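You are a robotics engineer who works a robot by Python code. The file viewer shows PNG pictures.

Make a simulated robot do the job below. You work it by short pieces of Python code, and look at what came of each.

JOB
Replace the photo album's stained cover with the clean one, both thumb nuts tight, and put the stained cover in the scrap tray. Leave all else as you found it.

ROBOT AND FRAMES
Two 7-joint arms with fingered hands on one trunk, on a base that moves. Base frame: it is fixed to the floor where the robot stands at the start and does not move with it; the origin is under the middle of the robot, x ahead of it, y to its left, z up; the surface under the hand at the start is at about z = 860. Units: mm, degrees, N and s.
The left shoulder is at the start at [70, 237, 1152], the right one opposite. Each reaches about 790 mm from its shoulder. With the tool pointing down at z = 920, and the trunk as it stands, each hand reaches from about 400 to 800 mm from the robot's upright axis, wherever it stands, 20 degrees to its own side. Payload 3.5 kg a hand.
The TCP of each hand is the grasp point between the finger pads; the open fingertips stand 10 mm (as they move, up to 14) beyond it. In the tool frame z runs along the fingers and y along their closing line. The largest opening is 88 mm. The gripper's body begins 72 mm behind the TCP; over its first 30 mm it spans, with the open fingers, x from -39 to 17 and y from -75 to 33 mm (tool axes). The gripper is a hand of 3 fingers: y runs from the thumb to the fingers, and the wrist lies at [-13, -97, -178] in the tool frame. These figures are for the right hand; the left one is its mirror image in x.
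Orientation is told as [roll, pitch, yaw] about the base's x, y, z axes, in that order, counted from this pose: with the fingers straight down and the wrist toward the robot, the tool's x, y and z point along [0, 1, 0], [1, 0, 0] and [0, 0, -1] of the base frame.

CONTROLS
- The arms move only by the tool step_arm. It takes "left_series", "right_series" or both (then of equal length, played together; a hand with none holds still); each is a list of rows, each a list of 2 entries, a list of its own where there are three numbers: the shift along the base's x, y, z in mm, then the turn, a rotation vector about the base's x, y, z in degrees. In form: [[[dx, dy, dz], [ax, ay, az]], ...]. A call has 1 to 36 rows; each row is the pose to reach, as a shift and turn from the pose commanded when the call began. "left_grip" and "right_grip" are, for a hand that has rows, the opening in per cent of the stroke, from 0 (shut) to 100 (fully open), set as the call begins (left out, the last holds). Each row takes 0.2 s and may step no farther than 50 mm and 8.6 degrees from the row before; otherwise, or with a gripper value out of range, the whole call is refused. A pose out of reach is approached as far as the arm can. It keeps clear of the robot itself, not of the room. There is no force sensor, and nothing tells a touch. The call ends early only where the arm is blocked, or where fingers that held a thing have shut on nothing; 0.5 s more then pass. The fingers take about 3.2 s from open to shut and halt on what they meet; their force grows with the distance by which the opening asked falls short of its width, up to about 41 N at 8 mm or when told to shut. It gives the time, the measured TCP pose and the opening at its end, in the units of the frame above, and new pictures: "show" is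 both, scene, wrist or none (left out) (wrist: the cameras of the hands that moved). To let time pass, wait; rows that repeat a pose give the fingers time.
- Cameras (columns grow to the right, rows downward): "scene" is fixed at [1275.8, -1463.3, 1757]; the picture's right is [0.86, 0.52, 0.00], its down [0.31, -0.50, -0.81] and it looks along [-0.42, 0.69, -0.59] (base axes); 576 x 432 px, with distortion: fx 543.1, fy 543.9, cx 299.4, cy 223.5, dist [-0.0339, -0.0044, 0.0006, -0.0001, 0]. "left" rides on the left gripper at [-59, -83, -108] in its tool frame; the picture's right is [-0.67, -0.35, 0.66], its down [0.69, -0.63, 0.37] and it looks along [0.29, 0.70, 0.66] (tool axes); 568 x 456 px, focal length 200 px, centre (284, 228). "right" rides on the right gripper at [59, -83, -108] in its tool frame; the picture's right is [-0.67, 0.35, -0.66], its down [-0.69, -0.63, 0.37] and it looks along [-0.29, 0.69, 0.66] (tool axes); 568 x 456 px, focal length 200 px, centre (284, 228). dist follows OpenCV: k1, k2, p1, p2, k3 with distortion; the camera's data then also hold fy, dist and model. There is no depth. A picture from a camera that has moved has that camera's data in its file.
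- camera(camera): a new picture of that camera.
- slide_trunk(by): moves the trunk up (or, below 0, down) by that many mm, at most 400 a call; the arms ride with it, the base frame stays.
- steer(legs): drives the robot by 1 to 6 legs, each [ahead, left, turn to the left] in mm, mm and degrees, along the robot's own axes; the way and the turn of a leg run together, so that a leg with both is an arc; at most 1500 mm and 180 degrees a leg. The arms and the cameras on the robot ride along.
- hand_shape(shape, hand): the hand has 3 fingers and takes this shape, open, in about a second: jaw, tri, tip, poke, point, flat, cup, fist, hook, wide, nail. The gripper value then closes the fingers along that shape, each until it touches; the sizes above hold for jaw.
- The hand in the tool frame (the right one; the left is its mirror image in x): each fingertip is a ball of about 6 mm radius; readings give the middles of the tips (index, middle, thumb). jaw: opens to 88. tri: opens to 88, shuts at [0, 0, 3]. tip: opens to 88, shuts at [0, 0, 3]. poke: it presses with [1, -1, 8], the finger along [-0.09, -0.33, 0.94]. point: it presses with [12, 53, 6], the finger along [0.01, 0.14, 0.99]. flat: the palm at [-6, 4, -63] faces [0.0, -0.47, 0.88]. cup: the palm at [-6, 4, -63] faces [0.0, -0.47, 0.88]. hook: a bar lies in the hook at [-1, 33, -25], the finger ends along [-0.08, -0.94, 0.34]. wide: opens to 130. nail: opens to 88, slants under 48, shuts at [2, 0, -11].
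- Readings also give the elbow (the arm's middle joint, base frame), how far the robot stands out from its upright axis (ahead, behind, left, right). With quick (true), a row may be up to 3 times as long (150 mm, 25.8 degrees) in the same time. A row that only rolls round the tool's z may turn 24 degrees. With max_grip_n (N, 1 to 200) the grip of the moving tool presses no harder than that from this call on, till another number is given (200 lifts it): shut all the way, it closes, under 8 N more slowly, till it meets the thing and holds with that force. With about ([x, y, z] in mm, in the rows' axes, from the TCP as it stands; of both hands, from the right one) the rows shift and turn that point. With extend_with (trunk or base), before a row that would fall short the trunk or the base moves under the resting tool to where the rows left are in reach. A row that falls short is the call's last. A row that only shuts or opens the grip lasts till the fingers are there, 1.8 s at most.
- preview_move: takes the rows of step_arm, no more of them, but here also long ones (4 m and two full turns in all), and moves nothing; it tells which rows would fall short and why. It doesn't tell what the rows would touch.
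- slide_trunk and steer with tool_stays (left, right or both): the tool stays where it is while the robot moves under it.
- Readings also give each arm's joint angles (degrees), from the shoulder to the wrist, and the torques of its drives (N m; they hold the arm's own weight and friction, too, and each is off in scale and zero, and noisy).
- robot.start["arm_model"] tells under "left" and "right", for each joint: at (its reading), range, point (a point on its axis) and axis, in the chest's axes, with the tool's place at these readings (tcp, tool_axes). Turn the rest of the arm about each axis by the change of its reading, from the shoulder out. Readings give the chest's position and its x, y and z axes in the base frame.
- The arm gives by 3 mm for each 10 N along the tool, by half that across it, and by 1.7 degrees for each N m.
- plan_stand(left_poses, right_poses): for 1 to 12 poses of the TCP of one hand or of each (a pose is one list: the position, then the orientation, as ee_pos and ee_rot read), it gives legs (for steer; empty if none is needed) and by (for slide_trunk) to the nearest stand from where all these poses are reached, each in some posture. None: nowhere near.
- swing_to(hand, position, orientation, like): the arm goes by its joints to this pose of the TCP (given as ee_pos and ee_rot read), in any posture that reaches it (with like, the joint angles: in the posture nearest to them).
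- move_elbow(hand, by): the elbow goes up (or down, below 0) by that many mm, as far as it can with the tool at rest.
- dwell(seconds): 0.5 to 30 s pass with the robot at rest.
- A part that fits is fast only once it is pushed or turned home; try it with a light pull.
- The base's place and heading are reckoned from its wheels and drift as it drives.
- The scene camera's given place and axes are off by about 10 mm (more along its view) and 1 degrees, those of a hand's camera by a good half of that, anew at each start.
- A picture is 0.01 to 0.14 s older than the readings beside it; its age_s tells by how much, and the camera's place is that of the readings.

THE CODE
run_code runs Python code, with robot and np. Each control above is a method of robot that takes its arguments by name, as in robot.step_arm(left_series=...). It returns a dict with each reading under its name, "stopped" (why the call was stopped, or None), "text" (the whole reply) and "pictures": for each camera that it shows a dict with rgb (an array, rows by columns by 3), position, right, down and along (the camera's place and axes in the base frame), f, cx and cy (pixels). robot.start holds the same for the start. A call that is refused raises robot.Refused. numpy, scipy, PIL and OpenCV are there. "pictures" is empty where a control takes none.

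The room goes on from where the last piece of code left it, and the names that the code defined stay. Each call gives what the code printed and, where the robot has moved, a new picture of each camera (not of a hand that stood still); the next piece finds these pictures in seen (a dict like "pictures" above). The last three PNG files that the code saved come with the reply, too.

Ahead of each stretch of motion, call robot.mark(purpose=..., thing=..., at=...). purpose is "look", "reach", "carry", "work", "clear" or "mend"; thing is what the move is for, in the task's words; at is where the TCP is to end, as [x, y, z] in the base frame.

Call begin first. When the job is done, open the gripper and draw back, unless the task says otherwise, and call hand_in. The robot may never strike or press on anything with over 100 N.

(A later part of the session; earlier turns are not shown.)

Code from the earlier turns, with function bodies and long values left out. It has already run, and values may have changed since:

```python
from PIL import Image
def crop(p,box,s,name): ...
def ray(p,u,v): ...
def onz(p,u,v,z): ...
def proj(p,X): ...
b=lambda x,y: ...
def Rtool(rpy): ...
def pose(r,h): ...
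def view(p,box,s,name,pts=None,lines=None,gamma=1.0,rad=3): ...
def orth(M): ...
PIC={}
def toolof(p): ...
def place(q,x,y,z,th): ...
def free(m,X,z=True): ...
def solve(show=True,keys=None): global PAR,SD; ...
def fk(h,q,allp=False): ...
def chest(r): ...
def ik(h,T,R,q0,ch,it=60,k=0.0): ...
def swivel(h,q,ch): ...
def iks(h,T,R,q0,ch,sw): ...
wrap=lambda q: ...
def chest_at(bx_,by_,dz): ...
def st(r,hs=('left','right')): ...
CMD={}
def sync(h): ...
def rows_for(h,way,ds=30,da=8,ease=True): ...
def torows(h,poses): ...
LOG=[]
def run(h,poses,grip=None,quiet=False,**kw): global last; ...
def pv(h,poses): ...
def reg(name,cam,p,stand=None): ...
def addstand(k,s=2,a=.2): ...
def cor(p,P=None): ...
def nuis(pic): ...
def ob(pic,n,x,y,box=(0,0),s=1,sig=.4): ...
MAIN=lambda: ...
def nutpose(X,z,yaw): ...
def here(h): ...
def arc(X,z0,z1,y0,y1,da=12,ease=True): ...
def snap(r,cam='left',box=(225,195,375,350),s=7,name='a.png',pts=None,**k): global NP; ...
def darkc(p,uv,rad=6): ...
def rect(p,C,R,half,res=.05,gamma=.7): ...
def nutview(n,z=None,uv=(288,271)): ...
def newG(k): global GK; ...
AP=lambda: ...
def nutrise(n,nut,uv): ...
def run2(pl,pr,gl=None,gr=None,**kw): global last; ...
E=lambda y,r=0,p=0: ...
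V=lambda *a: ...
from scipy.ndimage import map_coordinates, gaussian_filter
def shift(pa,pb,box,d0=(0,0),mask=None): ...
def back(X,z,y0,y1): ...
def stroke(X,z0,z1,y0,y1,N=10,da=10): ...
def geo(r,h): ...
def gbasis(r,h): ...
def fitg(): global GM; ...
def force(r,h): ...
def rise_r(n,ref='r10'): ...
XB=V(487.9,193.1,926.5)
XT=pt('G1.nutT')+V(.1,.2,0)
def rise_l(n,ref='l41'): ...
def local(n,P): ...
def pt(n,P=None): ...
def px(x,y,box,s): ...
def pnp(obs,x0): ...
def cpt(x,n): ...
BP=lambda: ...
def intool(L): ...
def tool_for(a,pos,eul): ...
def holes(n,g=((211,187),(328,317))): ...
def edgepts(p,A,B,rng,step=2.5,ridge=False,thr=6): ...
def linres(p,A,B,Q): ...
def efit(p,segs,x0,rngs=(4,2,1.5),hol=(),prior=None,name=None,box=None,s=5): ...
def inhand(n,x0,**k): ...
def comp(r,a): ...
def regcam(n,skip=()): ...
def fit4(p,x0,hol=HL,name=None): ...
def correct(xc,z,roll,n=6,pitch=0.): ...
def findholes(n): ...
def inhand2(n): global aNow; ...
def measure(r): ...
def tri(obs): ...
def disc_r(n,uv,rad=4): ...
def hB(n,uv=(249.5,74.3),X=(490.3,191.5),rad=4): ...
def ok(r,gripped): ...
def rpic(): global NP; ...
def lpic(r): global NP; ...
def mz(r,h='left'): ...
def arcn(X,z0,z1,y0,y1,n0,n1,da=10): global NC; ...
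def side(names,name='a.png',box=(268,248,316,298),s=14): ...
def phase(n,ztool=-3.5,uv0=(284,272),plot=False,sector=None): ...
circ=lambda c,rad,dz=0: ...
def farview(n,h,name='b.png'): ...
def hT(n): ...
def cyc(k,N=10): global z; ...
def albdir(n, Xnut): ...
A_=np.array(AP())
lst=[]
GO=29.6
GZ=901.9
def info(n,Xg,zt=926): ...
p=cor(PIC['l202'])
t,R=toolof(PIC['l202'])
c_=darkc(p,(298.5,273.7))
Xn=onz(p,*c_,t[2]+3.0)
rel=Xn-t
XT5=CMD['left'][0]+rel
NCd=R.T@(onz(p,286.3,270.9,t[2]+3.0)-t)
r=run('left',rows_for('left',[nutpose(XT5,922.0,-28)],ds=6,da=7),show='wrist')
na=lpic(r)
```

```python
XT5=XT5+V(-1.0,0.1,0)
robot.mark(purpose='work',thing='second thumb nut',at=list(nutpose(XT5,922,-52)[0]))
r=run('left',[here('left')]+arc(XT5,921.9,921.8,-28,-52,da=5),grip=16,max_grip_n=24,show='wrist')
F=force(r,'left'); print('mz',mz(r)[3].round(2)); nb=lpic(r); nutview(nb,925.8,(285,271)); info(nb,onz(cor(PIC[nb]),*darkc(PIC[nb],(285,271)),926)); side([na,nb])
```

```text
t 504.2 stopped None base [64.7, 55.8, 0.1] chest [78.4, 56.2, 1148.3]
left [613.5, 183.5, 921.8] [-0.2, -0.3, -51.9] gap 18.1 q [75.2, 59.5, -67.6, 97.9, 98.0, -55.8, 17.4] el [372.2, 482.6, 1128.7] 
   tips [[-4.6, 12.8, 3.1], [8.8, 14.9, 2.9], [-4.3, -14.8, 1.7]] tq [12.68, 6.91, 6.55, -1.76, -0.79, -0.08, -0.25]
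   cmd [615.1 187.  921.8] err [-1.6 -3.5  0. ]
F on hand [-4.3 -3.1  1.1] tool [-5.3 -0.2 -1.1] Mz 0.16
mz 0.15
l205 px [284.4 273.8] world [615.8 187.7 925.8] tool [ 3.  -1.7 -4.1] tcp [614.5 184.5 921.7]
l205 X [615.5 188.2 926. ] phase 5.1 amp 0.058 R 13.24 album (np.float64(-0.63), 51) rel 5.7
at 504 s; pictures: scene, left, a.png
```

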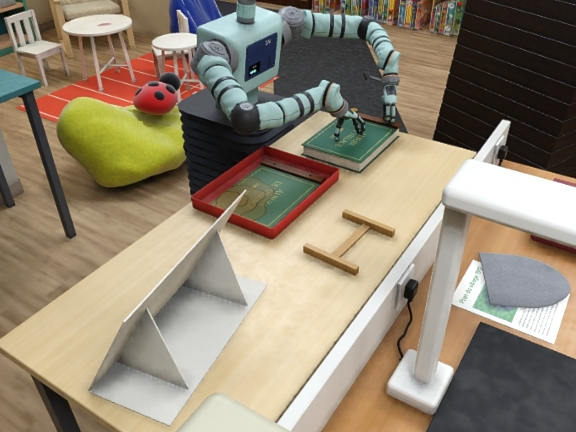

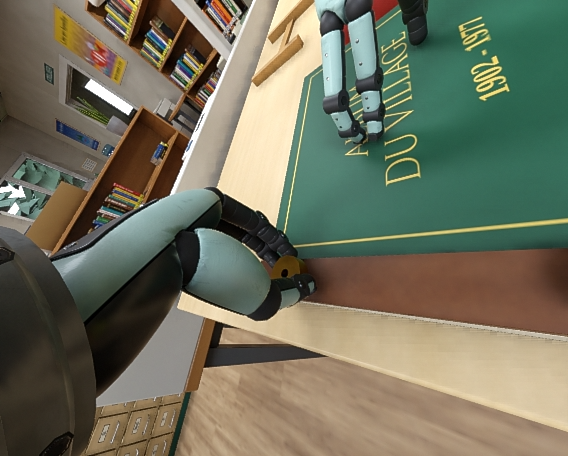

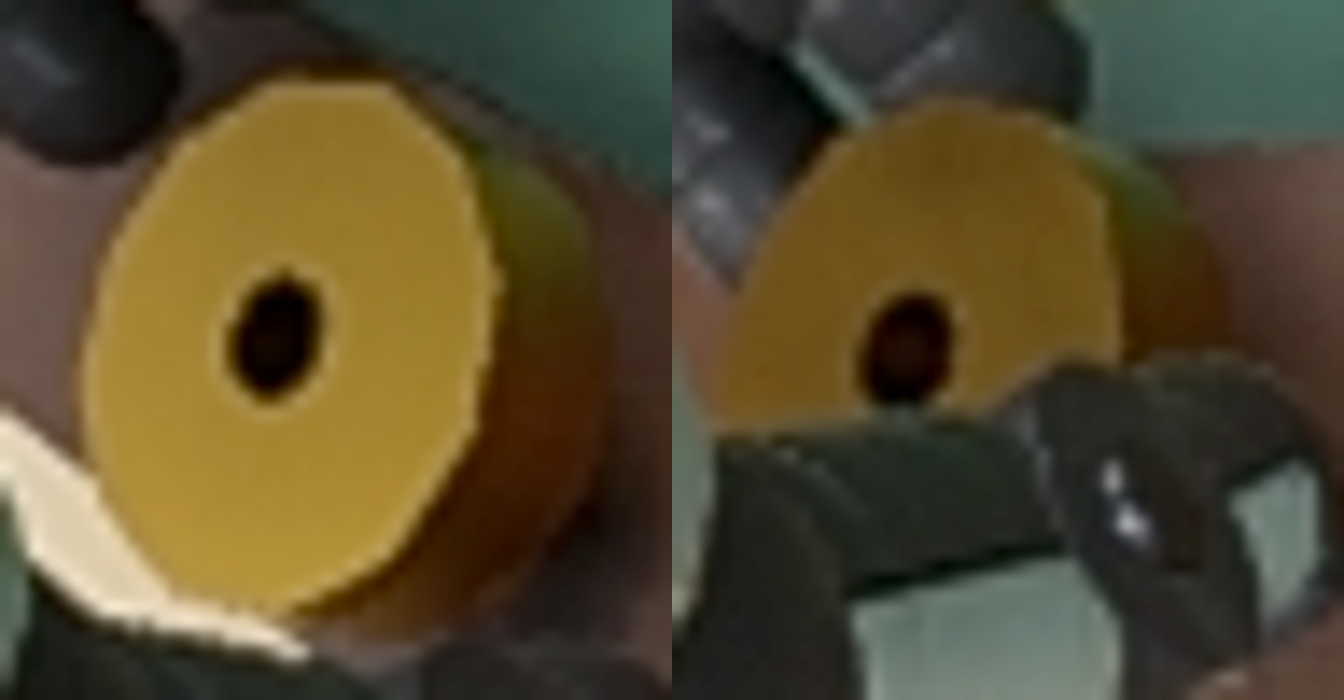

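```python
c=robot.camera(camera='scene'); print([k for k in c]); 
if 'left_joint torques' in c:
    T=np.array([robot.camera(camera='scene')['left_joint torques'] for i in range(8)]); print(np.round(T,2).tolist())
for i,L in enumerate(LOG):
    if L[0]=='left' and (i in (6,9,10,11,33,34,35) or i>=96):
        x=mz(L[2]); R=L[1][1]; print(i,L[2]['left_ee_rot'][2],'gap',L[2]['left_finger_gap'],'tips',L[2]['left_fingertips'],'Ft',R.T@x[:3],'mz %.2f'%x[3])
```

```text
['stopped', 'text', 'taken', 'pictures']
6 -145.1 gap 39.7 tips [[-4.7, 25.1, 2.7], [8.9, 25.2, 2.9], [1.4, -26.9, 2.5]] Ft [-0.5  0.   0.1] mz 0.00
9 -139.9 gap 39.7 tips [[-4.7, 25.1, 2.7], [8.9, 25.2, 2.9], [1.4, -26.9, 2.5]] Ft [-0.7 -0.1 -0.8] mz 0.05
10 -139.9 gap 26.2 tips [[-5.2, 16.3, 2.8], [10.5, 17.0, 1.5], [0.0, -16.3, 2.0]] Ft [-0.3  0.5  0.8] mz 0.02
11 5.2 gap 22.2 tips [[-4.7, 15.2, 3.1], [8.8, 15.0, 3.6], [-0.4, -18.3, 1.3]] Ft [-2.3 -1.6  2.6] mz -0.04
33 -127.0 gap 34.9 tips [[-4.7, 22.3, 3.6], [8.9, 24.4, 2.5], [0.0, -25.3, 3.3]] Ft [-1.3 -0.4 -2. ] mz -0.02
34 -91.9 gap 18.6 tips [[-5.1, 16.8, 3.0], [9.2, 16.0, 2.7], [0.0, -16.0, 1.8]] Ft [-2.4  1.   1.7] mz 0.07
35 37.8 gap 20.1 tips [[-5.3, 15.2, 2.0], [10.8, 16.3, 3.0], [-0.1, -18.1, 3.0]] Ft [-2.1  0.1  0.5] mz 0.04
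96 15.8 gap 35.5 tips [[-5.7, 26.0, 3.4], [8.6, 24.5, 4.3], [0.3, -24.9, 2.7]] Ft [-0.1 -0.6 -1. ] mz 0.03
97 -70.1 gap 17.3 tips [[-5.1, 12.5, 2.8], [9.7, 15.6, 3.1], [0.1, -15.8, 2.4]] Ft [-4.7 -0.5 -0.2] mz 0.05
98 -151.9 gap 18.8 tips [[-5.1, 12.5, 2.8], [9.7, 15.6, 3.1], [0.1, -15.8, 2.4]] Ft [-9.8 -0.5 -0.2] mz -0.02
99 16.2 gap 37.7 tips [[-4.6, 24.8, 2.5], [9.8, 25.3, 2.9], [0.5, -25.3, 2.5]] Ft [ 0.2 -0.5 -0.9] mz 0.04
100 -54.0 gap 20.4 tips [[-5.3, 15.2, 3.6], [8.4, 15.7, 3.4], [-1.1, -16.5, 2.3]] Ft [ 0.2 -0.2  1.1] mz 0.05
101 -101.9 gap 20.3 tips [[-5.3, 13.9, 2.4], [9.2, 14.4, 3.7], [-0.5, -17.2, 1.7]] Ft [ 0.9 -1.9  2.5] mz 0.02
102 -151.9 gap 19.5 tips [[-5.3, 14.2, 3.3], [8.1, 14.5, 3.4], [-2.2, -17.0, 2.7]] Ft [-1.6 -2.7  1.6] mz 0.05
103 16.0 gap 37.4 tips [[-5.2, 24.5, 2.6], [10.4, 23.9, 2.2], [-0.6, -25.1, 3.0]] Ft [ 0.2 -0.  -0.4] mz 0.09
104 -8.9 gap 18.9 tips [[-4.6, 15.1, 2.9], [10.5, 16.0, 3.1], [-2.1, -14.2, 2.0]] Ft [-4.7 -2.   0.4] mz -0.02
105 -28.9 gap 18.6 tips [[-4.7, 14.3, 3.2], [10.5, 16.0, 3.1], [-1.7, -14.6, 1.6]] Ft [-6.2 -1.   0.6] mz 0.15
106 -48.8 gap 18.6 tips [[-3.8, 14.1, 2.6], [10.5, 16.0, 3.1], [-1.7, -14.6, 1.6]] Ft [-7.6 -1.8 -0.4] mz 0.22
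107 -68.2 gap 18.5 tips [[-4.6, 15.7, 2.7], [9.7, 14.6, 3.1], [3.2, -15.6, 2.2]] Ft [-1.4 -2.3 -0.7] mz 0.28
108 -90.7 gap 18.5 tips [[-5.6, 13.1, 3.3], [8.3, 15.5, 2.9], [-1.9, -15.2, 2.1]] Ft [-5.8 -1.1 -0.9] mz 0.27
109 -103.8 gap 17.7 tips [[-4.7, 9.9, 2.4], [9.8, 16.1, 3.1], [-1.7, -14.3, 1.8]] Ft [-10.1  -4.4  -1.4] mz 0.15
110 -97.9 gap 37.4 tips [[-5.1, 24.0, 3.2], [10.0, 25.1, 2.4], [0.7, -25.8, 0.9]] Ft [-0.5 -0.1  0.7] mz 0.07
111 -55.3 gap 37.4 tips [[-5.1, 24.0, 3.2], [10.0, 25.1, 2.4], [0.7, -25.8, 0.9]] Ft [-0.5 -0.6 -1. ] mz -0.01
112 -55.3 gap 37.4 tips [[-5.1, 24.0, 3.2], [10.0, 25.1, 2.4], [0.7, -25.8, 0.9]] Ft [-0.6 -1.1 -1.7] mz 0.02
113 -55.3 gap 22.2 tips [[-4.4, 15.7, 3.1], [9.0, 16.9, 2.8], [0.2, -17.6, 1.8]] Ft [-0.5 -1.4 -1.6] mz 0.06
114 38.1 gap 20.0 tips [[-4.8, 13.2, 2.9], [9.0, 15.6, 3.0], [0.2, -17.6, 1.8]] Ft [ 0.  -0.1 -0.4] mz 0.06
115 38.0 gap 19.8 tips [[-5.3, 14.8, 2.6], [9.0, 15.6, 3.0], [0.2, -17.6, 1.8]] Ft [ 1.   1.4 -1.6] mz 0.05
116 -127.4 gap 19.9 tips [[-6.0, 15.4, 2.8], [9.0, 15.6, 3.0], [-1.4, -17.5, 2.0]] Ft [-2.1  1.2 -4.3] mz 0.02
117 37.8 gap 36.1 tips [[-4.7, 23.8, 4.3], [8.5, 24.1, 3.2], [0.5, -25.7, 1.4]] Ft [-0.8 -0.1 -0.5] mz 0.08
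118 -127.1 gap 19.9 tips [[-5.1, 15.4, 3.0], [10.2, 15.0, 2.8], [-0.2, -17.4, 1.9]] Ft [-2.2 -1.9 -1.9] mz 0.03
119 37.9 gap 35.5 tips [[-5.1, 24.2, 3.8], [8.6, 23.7, 2.3], [-0.4, -24.9, 2.9]] Ft [-0.1 -0.  -0.1] mz 0.02
120 -127.0 gap 21.4 tips [[-4.8, 14.9, 2.7], [8.6, 15.8, 2.5], [0.1, -17.0, 2.1]] Ft [-1.4 -0.1 -1.5] mz 0.02
121 38.0 gap 35.5 tips [[-4.9, 23.7, 3.7], [10.4, 24.8, 3.6], [0.3, -25.5, 1.6]] Ft [-0.2 -0.1 -0.4] mz 0.08
122 -127.3 gap 21.4 tips [[-4.6, 16.0, 2.6], [9.0, 15.7, 3.1], [-1.3, -16.7, 2.1]] Ft [ 0.8 -1.5 -0.4] mz 0.02
123 38.0 gap 36.3 tips [[-4.5, 23.6, 2.8], [8.9, 23.6, 3.1], [-0.5, -25.0, 2.1]] Ft [-0.8 -0.1 -0.3] mz 0.07
124 -127.0 gap 21.7 tips [[-4.8, 15.7, 3.2], [8.4, 15.0, 3.0], [0.2, -16.9, 2.1]] Ft [ 0.4 -0.6 -1.2] mz 0.05
125 38.1 gap 36.5 tips [[-5.4, 23.8, 2.9], [9.4, 25.0, 3.1], [0.2, -24.8, 1.6]] Ft [-0.1 -0.4 -0.5] mz 0.09
126 -127.0 gap 19.5 tips [[-6.0, 14.7, 3.1], [10.3, 14.9, 2.9], [-1.0, -17.4, 1.5]] Ft [-0.7  0.1 -1.7] mz 0.02
127 38.3 gap 35.4 tips [[-5.7, 24.2, 3.8], [10.8, 24.0, 4.3], [0.0, -24.9, 3.5]] Ft [-0.7  0.2 -0. ] mz 0.03
128 -127.4 gap 18.0 tips [[-5.9, 15.0, 3.7], [9.1, 14.5, 4.6], [0.4, -17.1, 3.2]] Ft [-1.1  0.1 -1.8] mz -0.01
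129 38.1 gap 35.5 tips [[-5.9, 23.7, 3.2], [9.5, 24.8, 3.0], [1.4, -25.3, 2.5]] Ft [-0.6  0.1  0.1] mz 0.06
130 -127.1 gap 19.9 tips [[-4.7, 14.4, 2.8], [8.5, 15.8, 3.3], [-0.2, -16.9, 2.3]] Ft [-3.2 -0.6 -1. ] mz 0.04
131 38.2 gap 34.8 tips [[-5.6, 25.2, 4.2], [9.5, 24.7, 3.1], [-0.3, -24.9, 2.9]] Ft [-0.5  0.  -0.3] mz -0.01
132 -127.3 gap 19.1 tips [[-5.3, 15.1, 2.7], [9.4, 15.0, 3.7], [0.0, -16.8, 2.1]] Ft [-1.2  1.6 -1.6] mz 0.02
133 38.1 gap 36.3 tips [[-5.1, 24.9, 3.5], [10.2, 25.4, 3.8], [-0.5, -25.2, 1.4]] Ft [-0.3 -0.  -0.4] mz 0.09
134 -21.8 gap 19.0 tips [[-4.2, 15.3, 3.5], [10.6, 16.0, 3.7], [-3.5, -13.7, 2.4]] Ft [-5.5  0.5  2.3] mz 0.21
135 -4.0 gap 34.4 tips [[-4.6, 23.3, 3.7], [9.1, 22.8, 2.9], [0.8, -24.2, 1.3]] Ft [-0.1  0.2  0.1] mz 0.11
136 -28.8 gap 17.8 tips [[-4.6, 16.1, 2.6], [9.4, 13.3, 3.0], [-4.7, -15.5, 2.6]] Ft [ 1.4 -1.1 -2.1] mz 0.19
137 -45.8 gap 11.9 tips [[-5.2, 10.3, 3.4], [9.0, 8.7, 1.7], [8.3, -4.2, -1.8]] Ft [ 7.3  2.9 -5.8] mz -0.07
138 -45.9 gap 41.5 tips [[-5.2, 26.4, 3.0], [8.9, 26.0, 3.4], [0.3, -27.7, 2.7]] Ft [-0.1 -0.4 -0.3] mz 0.01
139 -27.8 gap 40.5 tips [[-5.2, 26.4, 3.0], [8.9, 26.0, 3.4], [-0.5, -26.7, 2.1]] Ft [-0.1  0.1 -0.2] mz 0.07
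140 -51.9 gap 18.1 tips [[-4.6, 12.8, 3.1], [8.8, 14.9, 2.9], [-4.3, -14.8, 1.7]] Ft [-5.2 -0.4 -1. ] mz 0.15
at 506 s; pictures: none, as the robot has not moved
```

```python
r=run('left',arcn(XT5,921.8,921.8,-52,-62,1.3,-0.4,da=4),show='wrist')
F=force(r,'left'); print('mz',mz(r)[3].round(2)); nc=lpic(r); nutview(nc,925.8,(285,272)); info(nc,onz(cor(PIC[nc]),*darkc(PIC[nc],(285,272)),926)); side([nb,nc]); force(r,'right')
```

```text
t 509.5 stopped None base [64.7, 55.8, 0.1] chest [77.5, 56.6, 1148.9]
left [613.3, 183.5, 921.6] [0.0, -0.4, -61.8] gap 18.7 q [74.0, 58.0, -65.0, 93.6, 108.4, -58.5, 0.6] el [372.7, 478.8, 1122.9] 
   tips [[-5.2, 11.0, 1.9], [7.7, 15.8, 2.3], [-1.5, -14.4, 1.7]] tq [14.64, 9.33, 7.64, -3.6, -1.8, 0.1, -0.47]
   cmd [616.4 188.1 921.8] err [-3.1 -4.6 -0.2]
F on hand [-10.3  -5.7  -0.1] tool [-11.7   0.1   0.1] Mz 0.21
mz 0.21
l206 px [281.4 274.4] world [619.2 186.8 925.8] tool [ 5.5 -0.2 -4. ] tcp [614.5 184.  921.8]
l206 X [619.1 186.9 926. ] phase 29.5 amp 0.268 R 13.19 album (np.float64(-1.2), 47) rel 0.7
F on hand [ 0.9  1.6 10.5] tool [ -0.2   2.1 -10.5] Mz -0.01
at 510 s; pictures: scene, left, a.png
```

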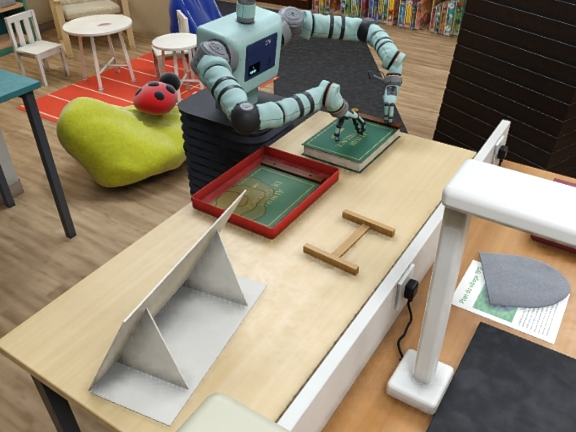

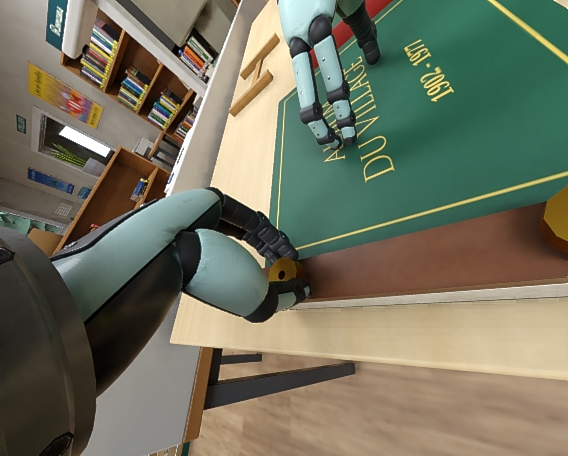

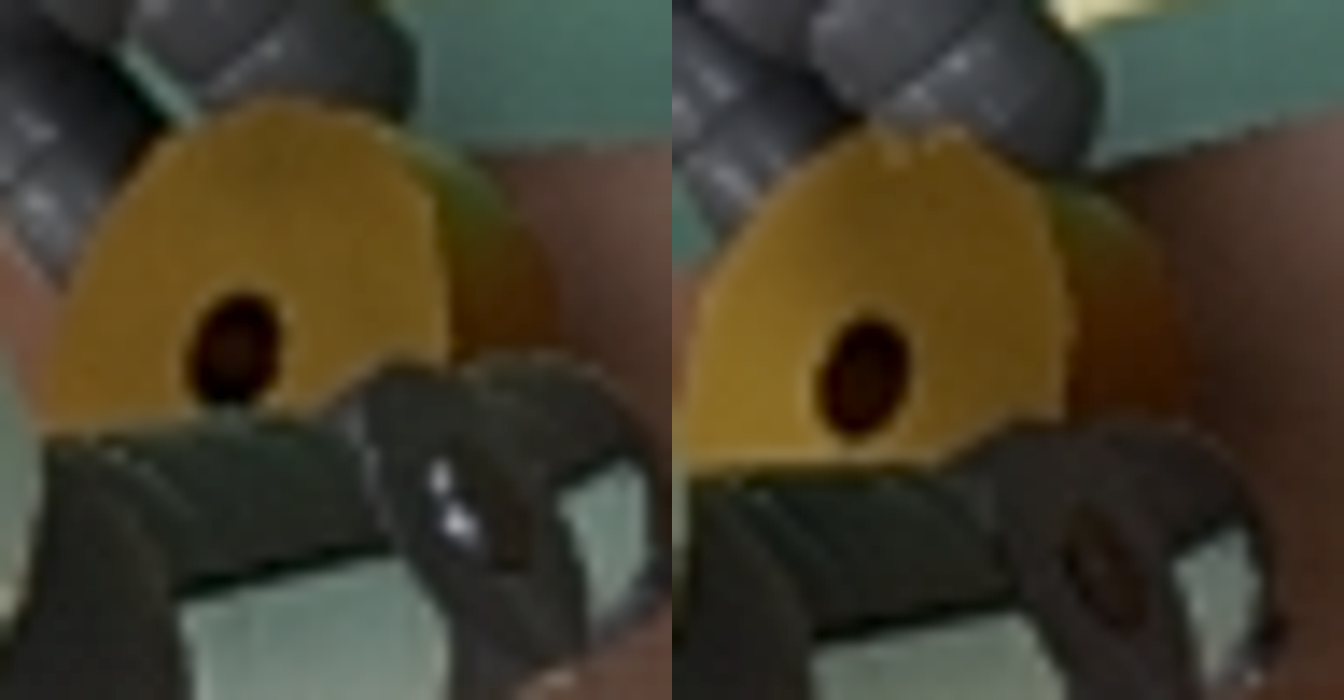

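```python
p0=here('left'); pa=p0[0]+V(-1.5,-.8,0)
robot.mark(purpose='clear',thing='second thumb nut',at=[608,200,958])
r=run('left',[p0,(p0[0]+V(0,0,6),p0[1]),(p0[0]+V(-1,1,17),E(-66)),(V(611,195,951),E(-73)),(V(608,200,958),E(-78))],grip=48,show='wrist')
nd=lpic(r); info(nd,(618.5,187)); nr=rpic()
view(cor(PIC[nr]),(190,30,370,200),6,'b.png',gamma=.7); view(cor(PIC[nd]),(270,120,530,320),5,'a.png',gamma=.8)
```

```text
t 512.6 stopped None base [64.7, 55.8, 0.1] chest [80.7, 57.6, 1148.1]
left [606.8, 200.8, 957.3] [0.1, 0.0, -77.9] gap 42.9 q [75.6, 58.6, -60.1, 89.0, 126.6, -72.2, -17.8] el [375.0, 477.9, 1130.2] 
   tips [[-5.0, 27.5, 2.8], [8.9, 26.7, 2.2], [-0.3, -27.9, 1.8]] tq [13.66, 5.71, 6.16, 0.53, 0.19, 0.38, 0.03]
   cmd [608. 200. 958.] err [-1.2  0.8 -0.7]
l207 X [619.2 188.  926. ] phase 2.0 amp 0.214 R 13.46 album (np.float64(-1.19), 48) rel 3.2
at 513 s; pictures: scene, right, left, b.png, a.png
```

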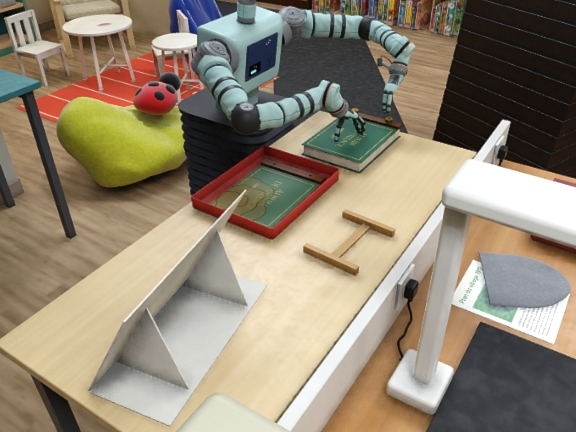

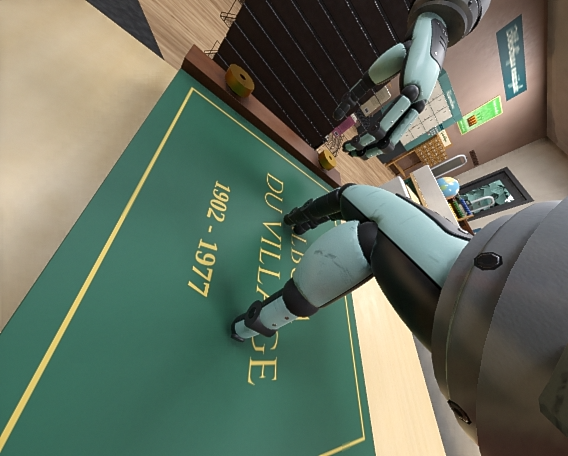

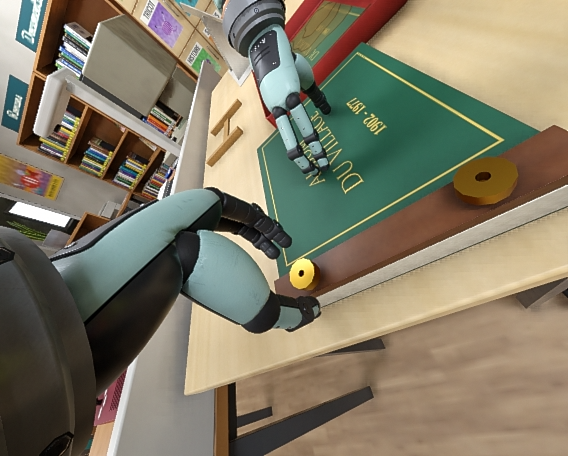

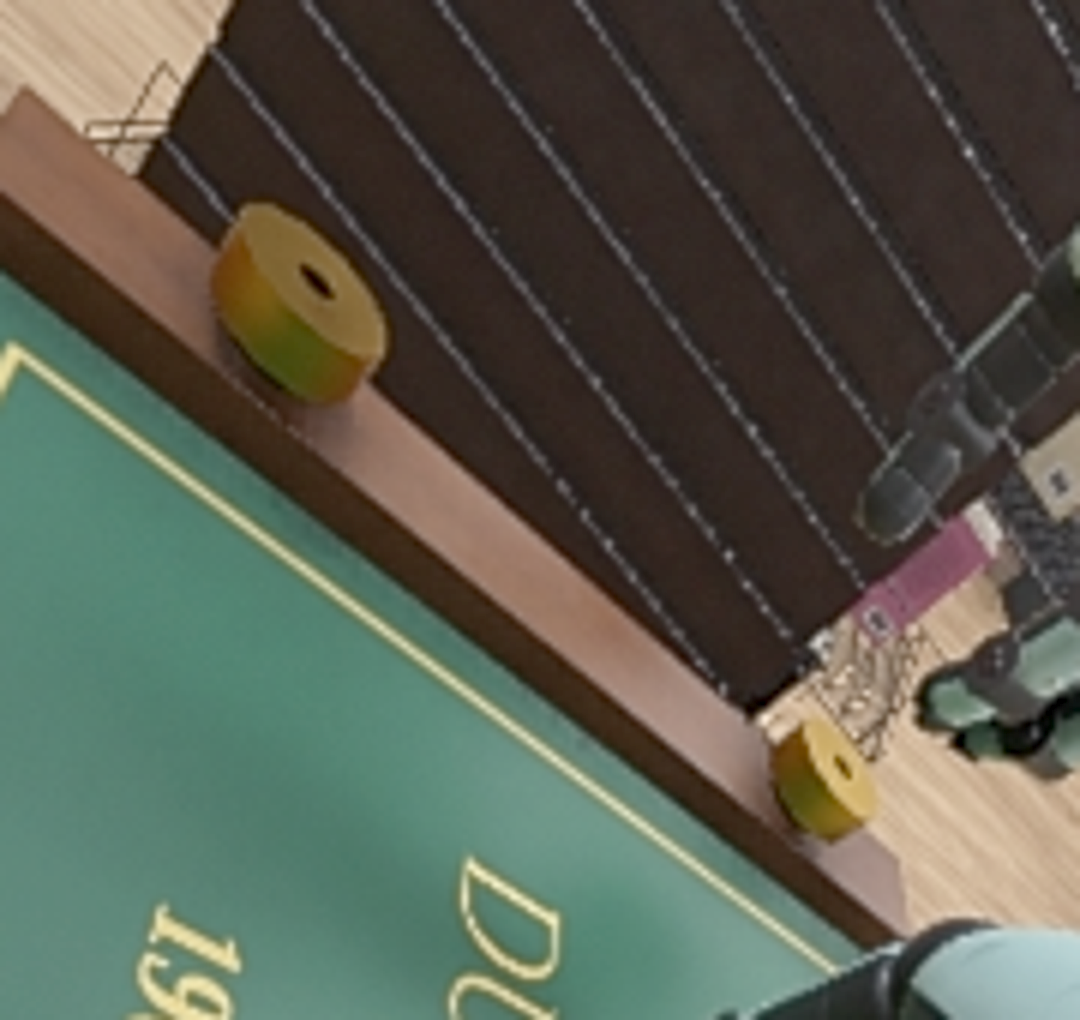

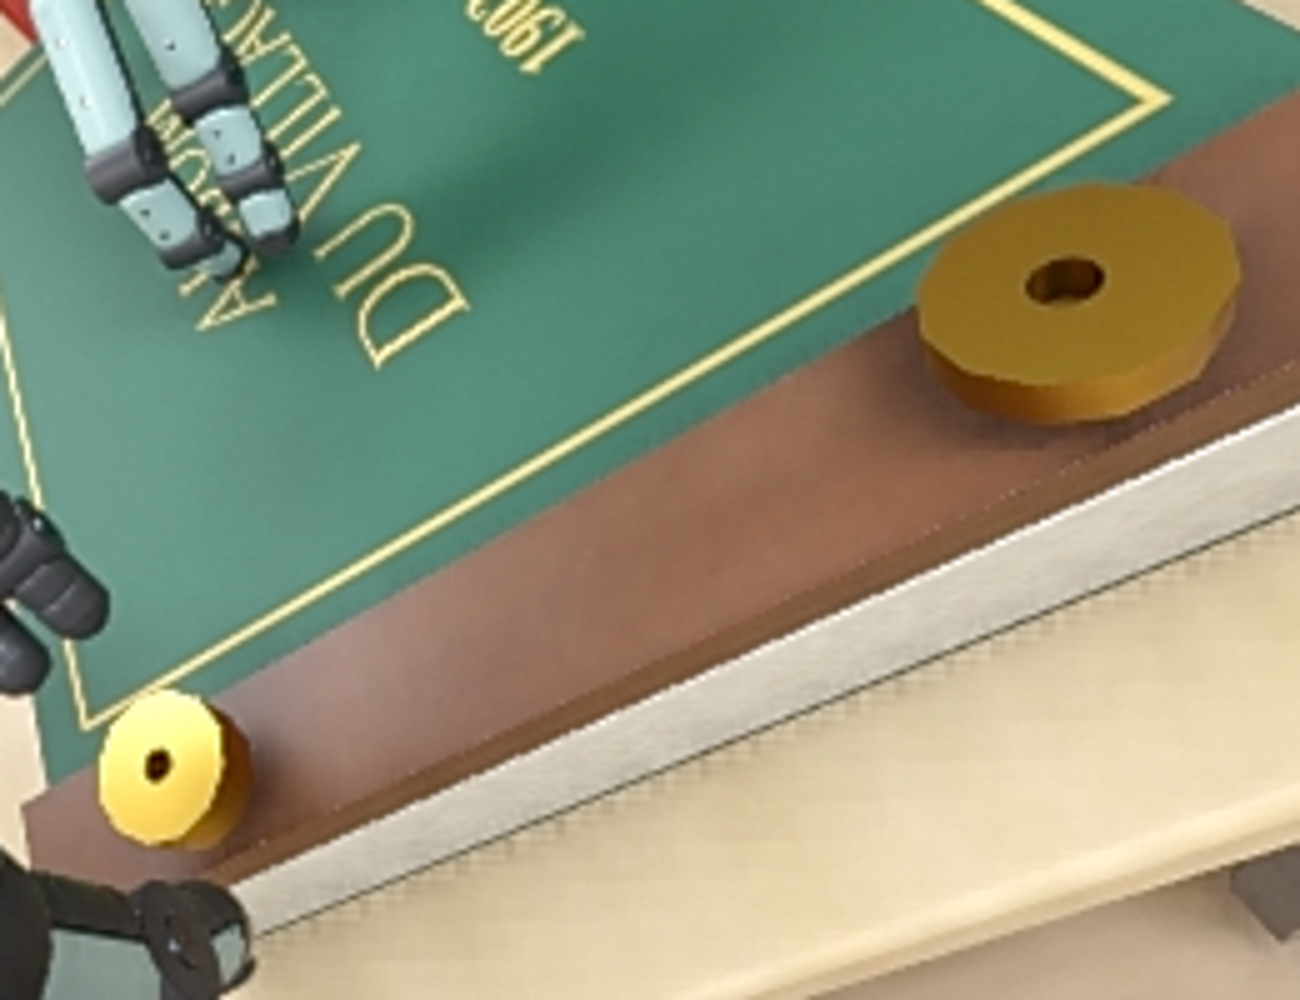

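```python
p=cor(PIC[nd]); c_=V(270+1066/5-.5,120+281/5-.5); Xb=onz(p,*c_,926); print(Xb)
def phaseX(p,X):
    g=p['rgb'].astype(float); th=np.radians(np.arange(0,360,1.5)); rs=np.arange(11,15.2,.05); E_=[]
    for a in th:
        qq=proj(p,X+np.outer(rs,[np.cos(a),np.sin(a),0])); d=np.sqrt(sum(np.gradient(map_coordinates(g[...,k],[qq[:,1],qq[:,0]],order=1))**2 for k in range(3)))
        w=np.clip(d-.5*d.max(),0,None); E_.append((w*rs).sum()/w.sum())
    E_=np.array(E_); B=np.c_[np.ones_like(th),*[f(k*th) for k in (1,2,12) for f in (np.cos,np.sin)]]; w=np.ones_like(th)
    for it in range(10):
        c=np.linalg.lstsq(B*w[:,None],E_*w,rcond=None)[0]; w=1/np.sqrt(1+((E_-B@c)/.12)**2)
    return np.degrees(np.arctan2(c[-1],c[-2]))/12%30,np.hypot(c[-1],c[-2]),c[0]
a=phaseX(p,Xb); print('near',a,'rel',(a[0]+1.19)%30)
Xt=onz(p,*darkc(p,(301,272.5),5),926); b=phaseX(p,Xt); print('far',b,'rel',(b[0]+1.19)%30, Xt, np.linalg.norm(Xt-Xb))
p9=cor(PIC['l159']); print('l159',phaseX(p9,onz(p9,*darkc(p9,(317.5,271),5),926)))
poly=lambda X,ph,R_:np.array([X+V(R_*np.cos(np.radians(ph+30*k)),R_*np.sin(np.radians(ph+30*k)),0) for k in range(13)])
view(p,(440,145,530,215),12,'a.png',pts=poly(Xb,a[0],a[2]+.3),gamma=.7)
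pr_=cor(PIC[nr]); print(tri([(p,c_),(pr_,disc_r(nr,(242.3,76.3)))]), tri([(p,darkc(p,(301,272.5),5)),(pr_,(190+843/6-.5,30+767/6-.5))]))
print('gold corner near',tri([(p,(270+1158/5-.5,120+99/5-.5)),(pr_,(190+14/6-.5,30+352/6-.5))]))
```

```text
[483.6 191.3 926. ]
near (np.float64(16.37855467707378), np.float64(0.15648662699987992), np.float64(13.466068272218319)) rel 17.56855467707378
far (np.float64(2.266734555707914), np.float64(0.22635118419984795), np.float64(13.399041151096606)) rel 3.456734555707914 [619.2 188.  926. ] 135.5582429394491
l159 (np.float64(14.933382935543934), np.float64(0.059636239160223724), np.float64(13.403354791950148))
(array([484.2, 190.2, 924.1]), [array([-2.5,  1.2]), array([-0.8, -1.3])]) (array([620.8, 186.6, 923.6]), [array([-0.1, -0. ]), array([-0.1, -0. ])])
gold corner near (array([452.7, 160.9, 900.2]), [array([-2. ,  1.2]), array([-0.9, -1.3])])
at 513 s; pictures: a.png
```

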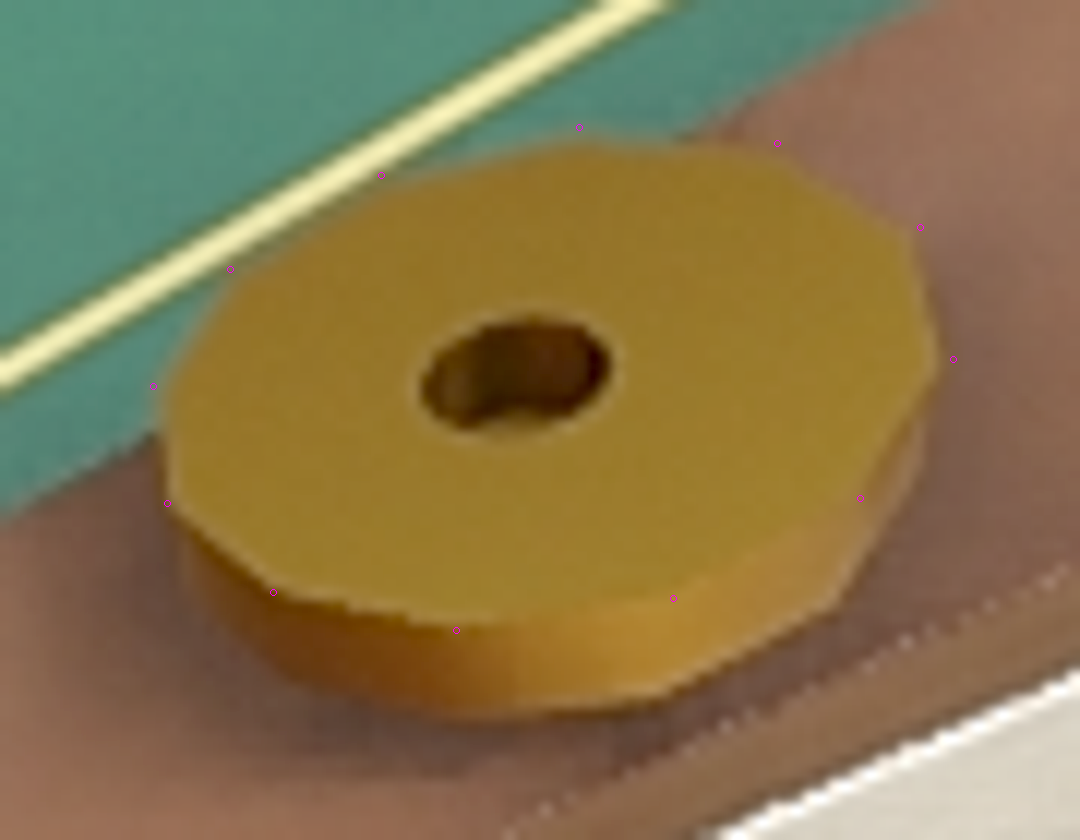

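```python
robot.mark(purpose='clear',thing='photo album',at=[515,-50,1020])
pr0=here('right')[0]; pl0=here('left')[0]
S=[.04,.13,.3,.52,.74,.92,1.]
PRr=[(V(pr0[0]-31*max(0,(s-.13)/.87),pr0[1]-75*max(0,(s-.13)/.87),pr0[2]+116.5*s),E(65-12*max(0,(s-.13)/.87))) for s in S]
PLl=[(pl0+(V(570,260,1020)-pl0)*s,E(-78)) for s in S]
a1,a2=pv('left',PLl),pv('right',PRr); print(a1,a2); assert 'every' in a1 and 'every' in a2
r=robot.step_arm(left_series=torows('left',PLl),right_series=torows('right',PRr),left_grip=100,right_grip=100,show='both'); last=r; st(r); sync('left'); sync('right')
sc=Image.fromarray(r['pictures']['scene']['rgb']); s0=[k for k in PIC if PIC[k].get('cam')=='scene'][0]; print(s0)
box=(60,90,460,432); W=Image.new('RGB',(1600,684)); W.paste(Image.fromarray(robot.start['pictures']['scene']['rgb']).crop(box).resize((800,684),Image.BICUBIC),(0,0)); W.paste(sc.crop(box).resize((800,684),Image.BICUBIC),(800,0)); W.save('a.png')
Image.fromarray(r['pictures']['left']['rgb']).crop((170,60,520,360)).resize((1400,1200),Image.BICUBIC).save('b.png')
```

```text
every row is in reach every row is in reach
t 515.8 stopped None base [64.7, 55.8, 0.1] chest [82.3, 57.5, 1146.4]
left [570.4, 258.9, 1020.6] [0.1, 0.1, -77.9] gap 87.7 q [77.2, 73.4, -57.4, 98.5, 137.8, -77.1, -17.5] el [330.6, 526.6, 1172.4] 
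   tips [[-5.1, 48.4, 2.1], [9.8, 50.1, 3.5], [0.0, -50.2, 0.3]] tq [11.46, 5.59, 6.25, -0.48, 0.25, 0.27, 0.0]
right [513.8, -49.6, 1020.2] [0.1, 0.2, 53.1] gap 80.9 q [78.5, 68.5, -55.5, 123.3, 103.0, -72.4, 41.8] el [348.8, -398.0, 1164.8] 
   tips [[4.8, 47.7, 3.1], [-9.1, 50.3, 3.1], [0.2, -49.4, 1.4]] tq [11.48, 5.22, 5.44, -1.02, -0.22, 0.21, 0.33]
s0
at 516 s; pictures: scene, right, left, a.png, b.png
```

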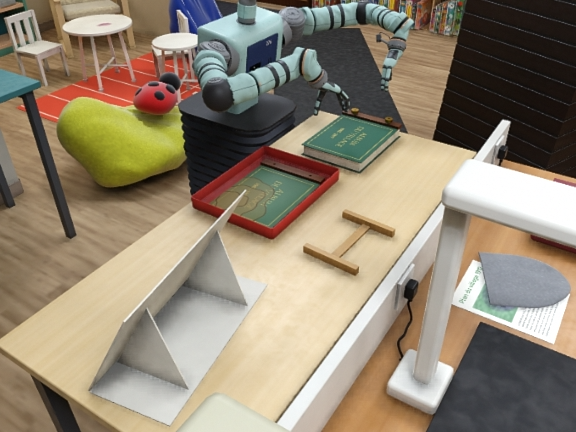

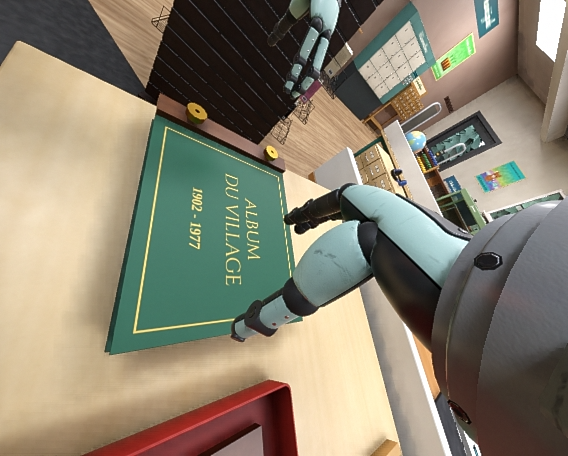

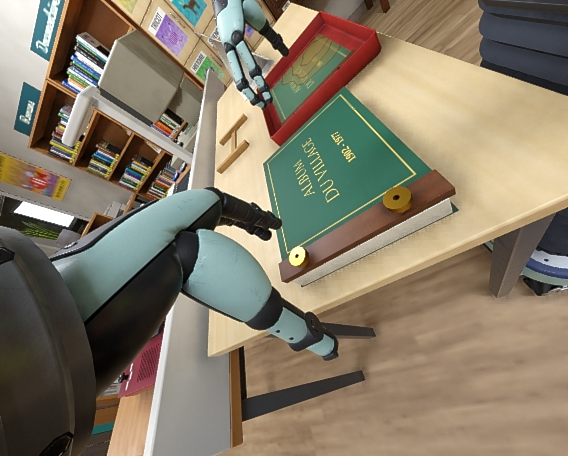

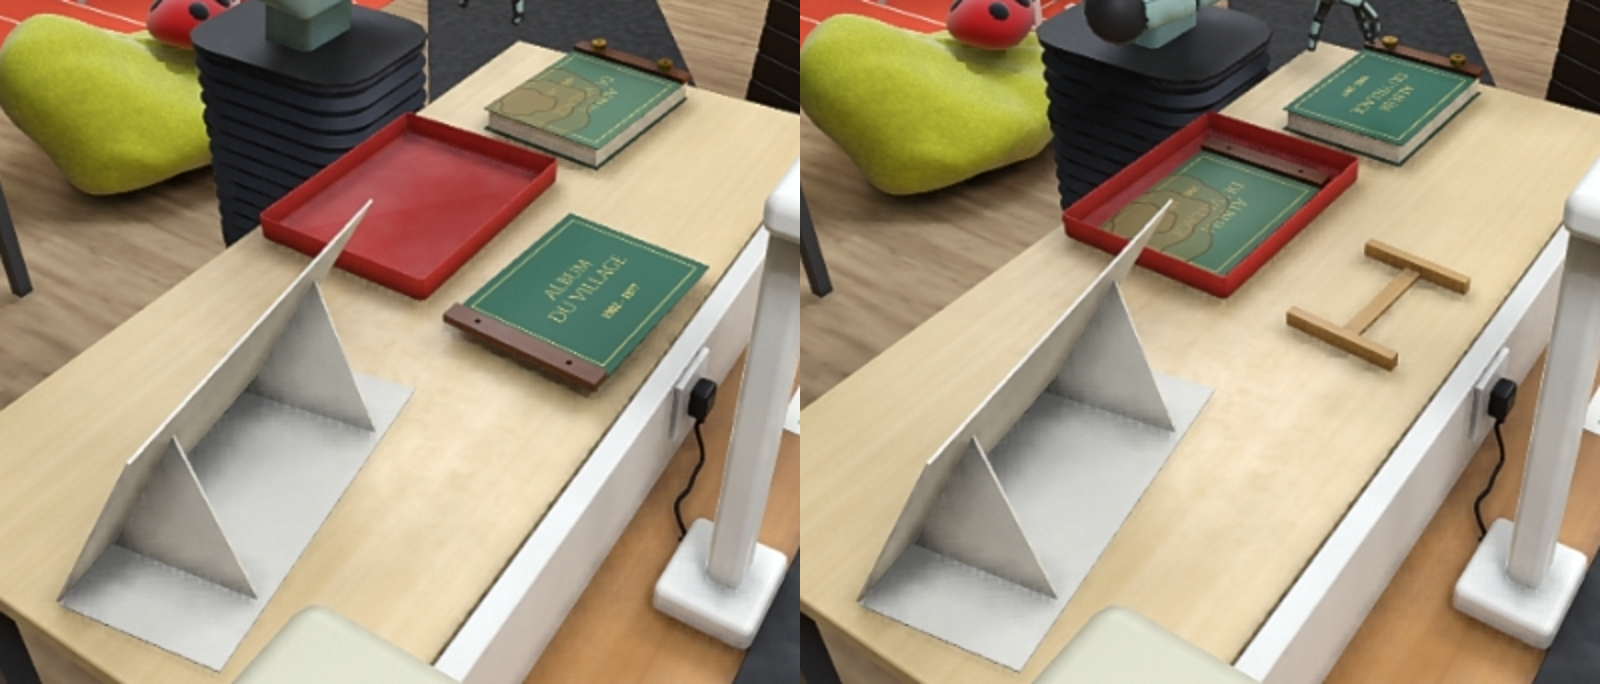

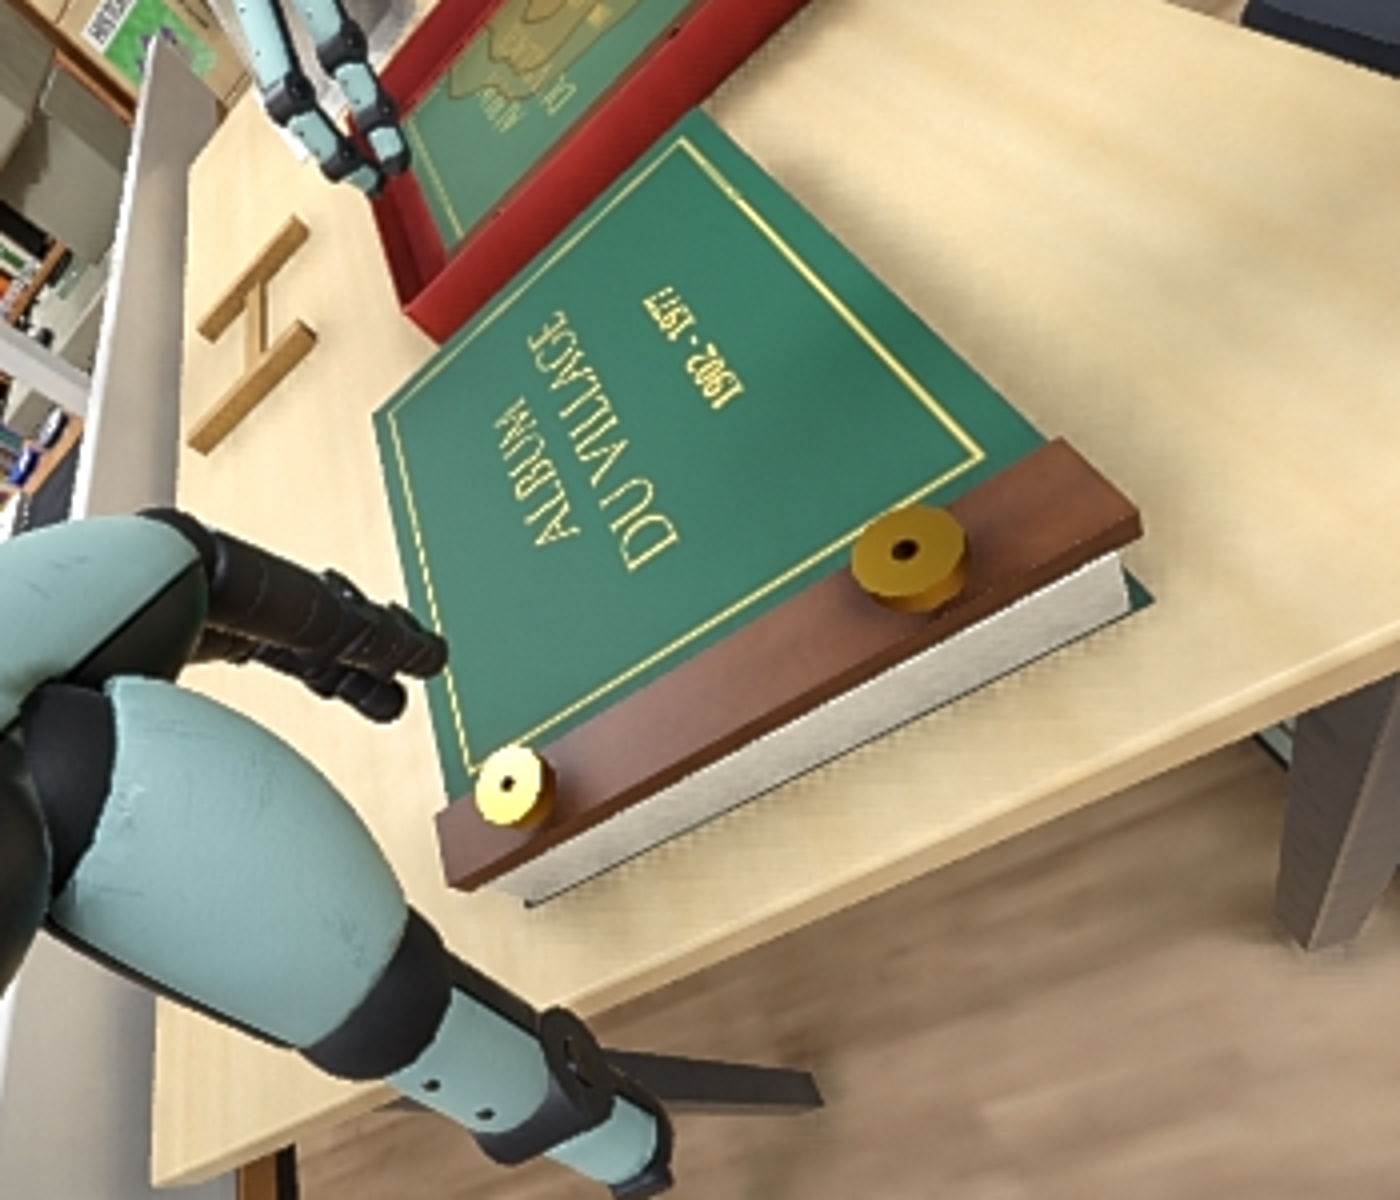

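Request:
hand_in()

```text
Handed in.
```

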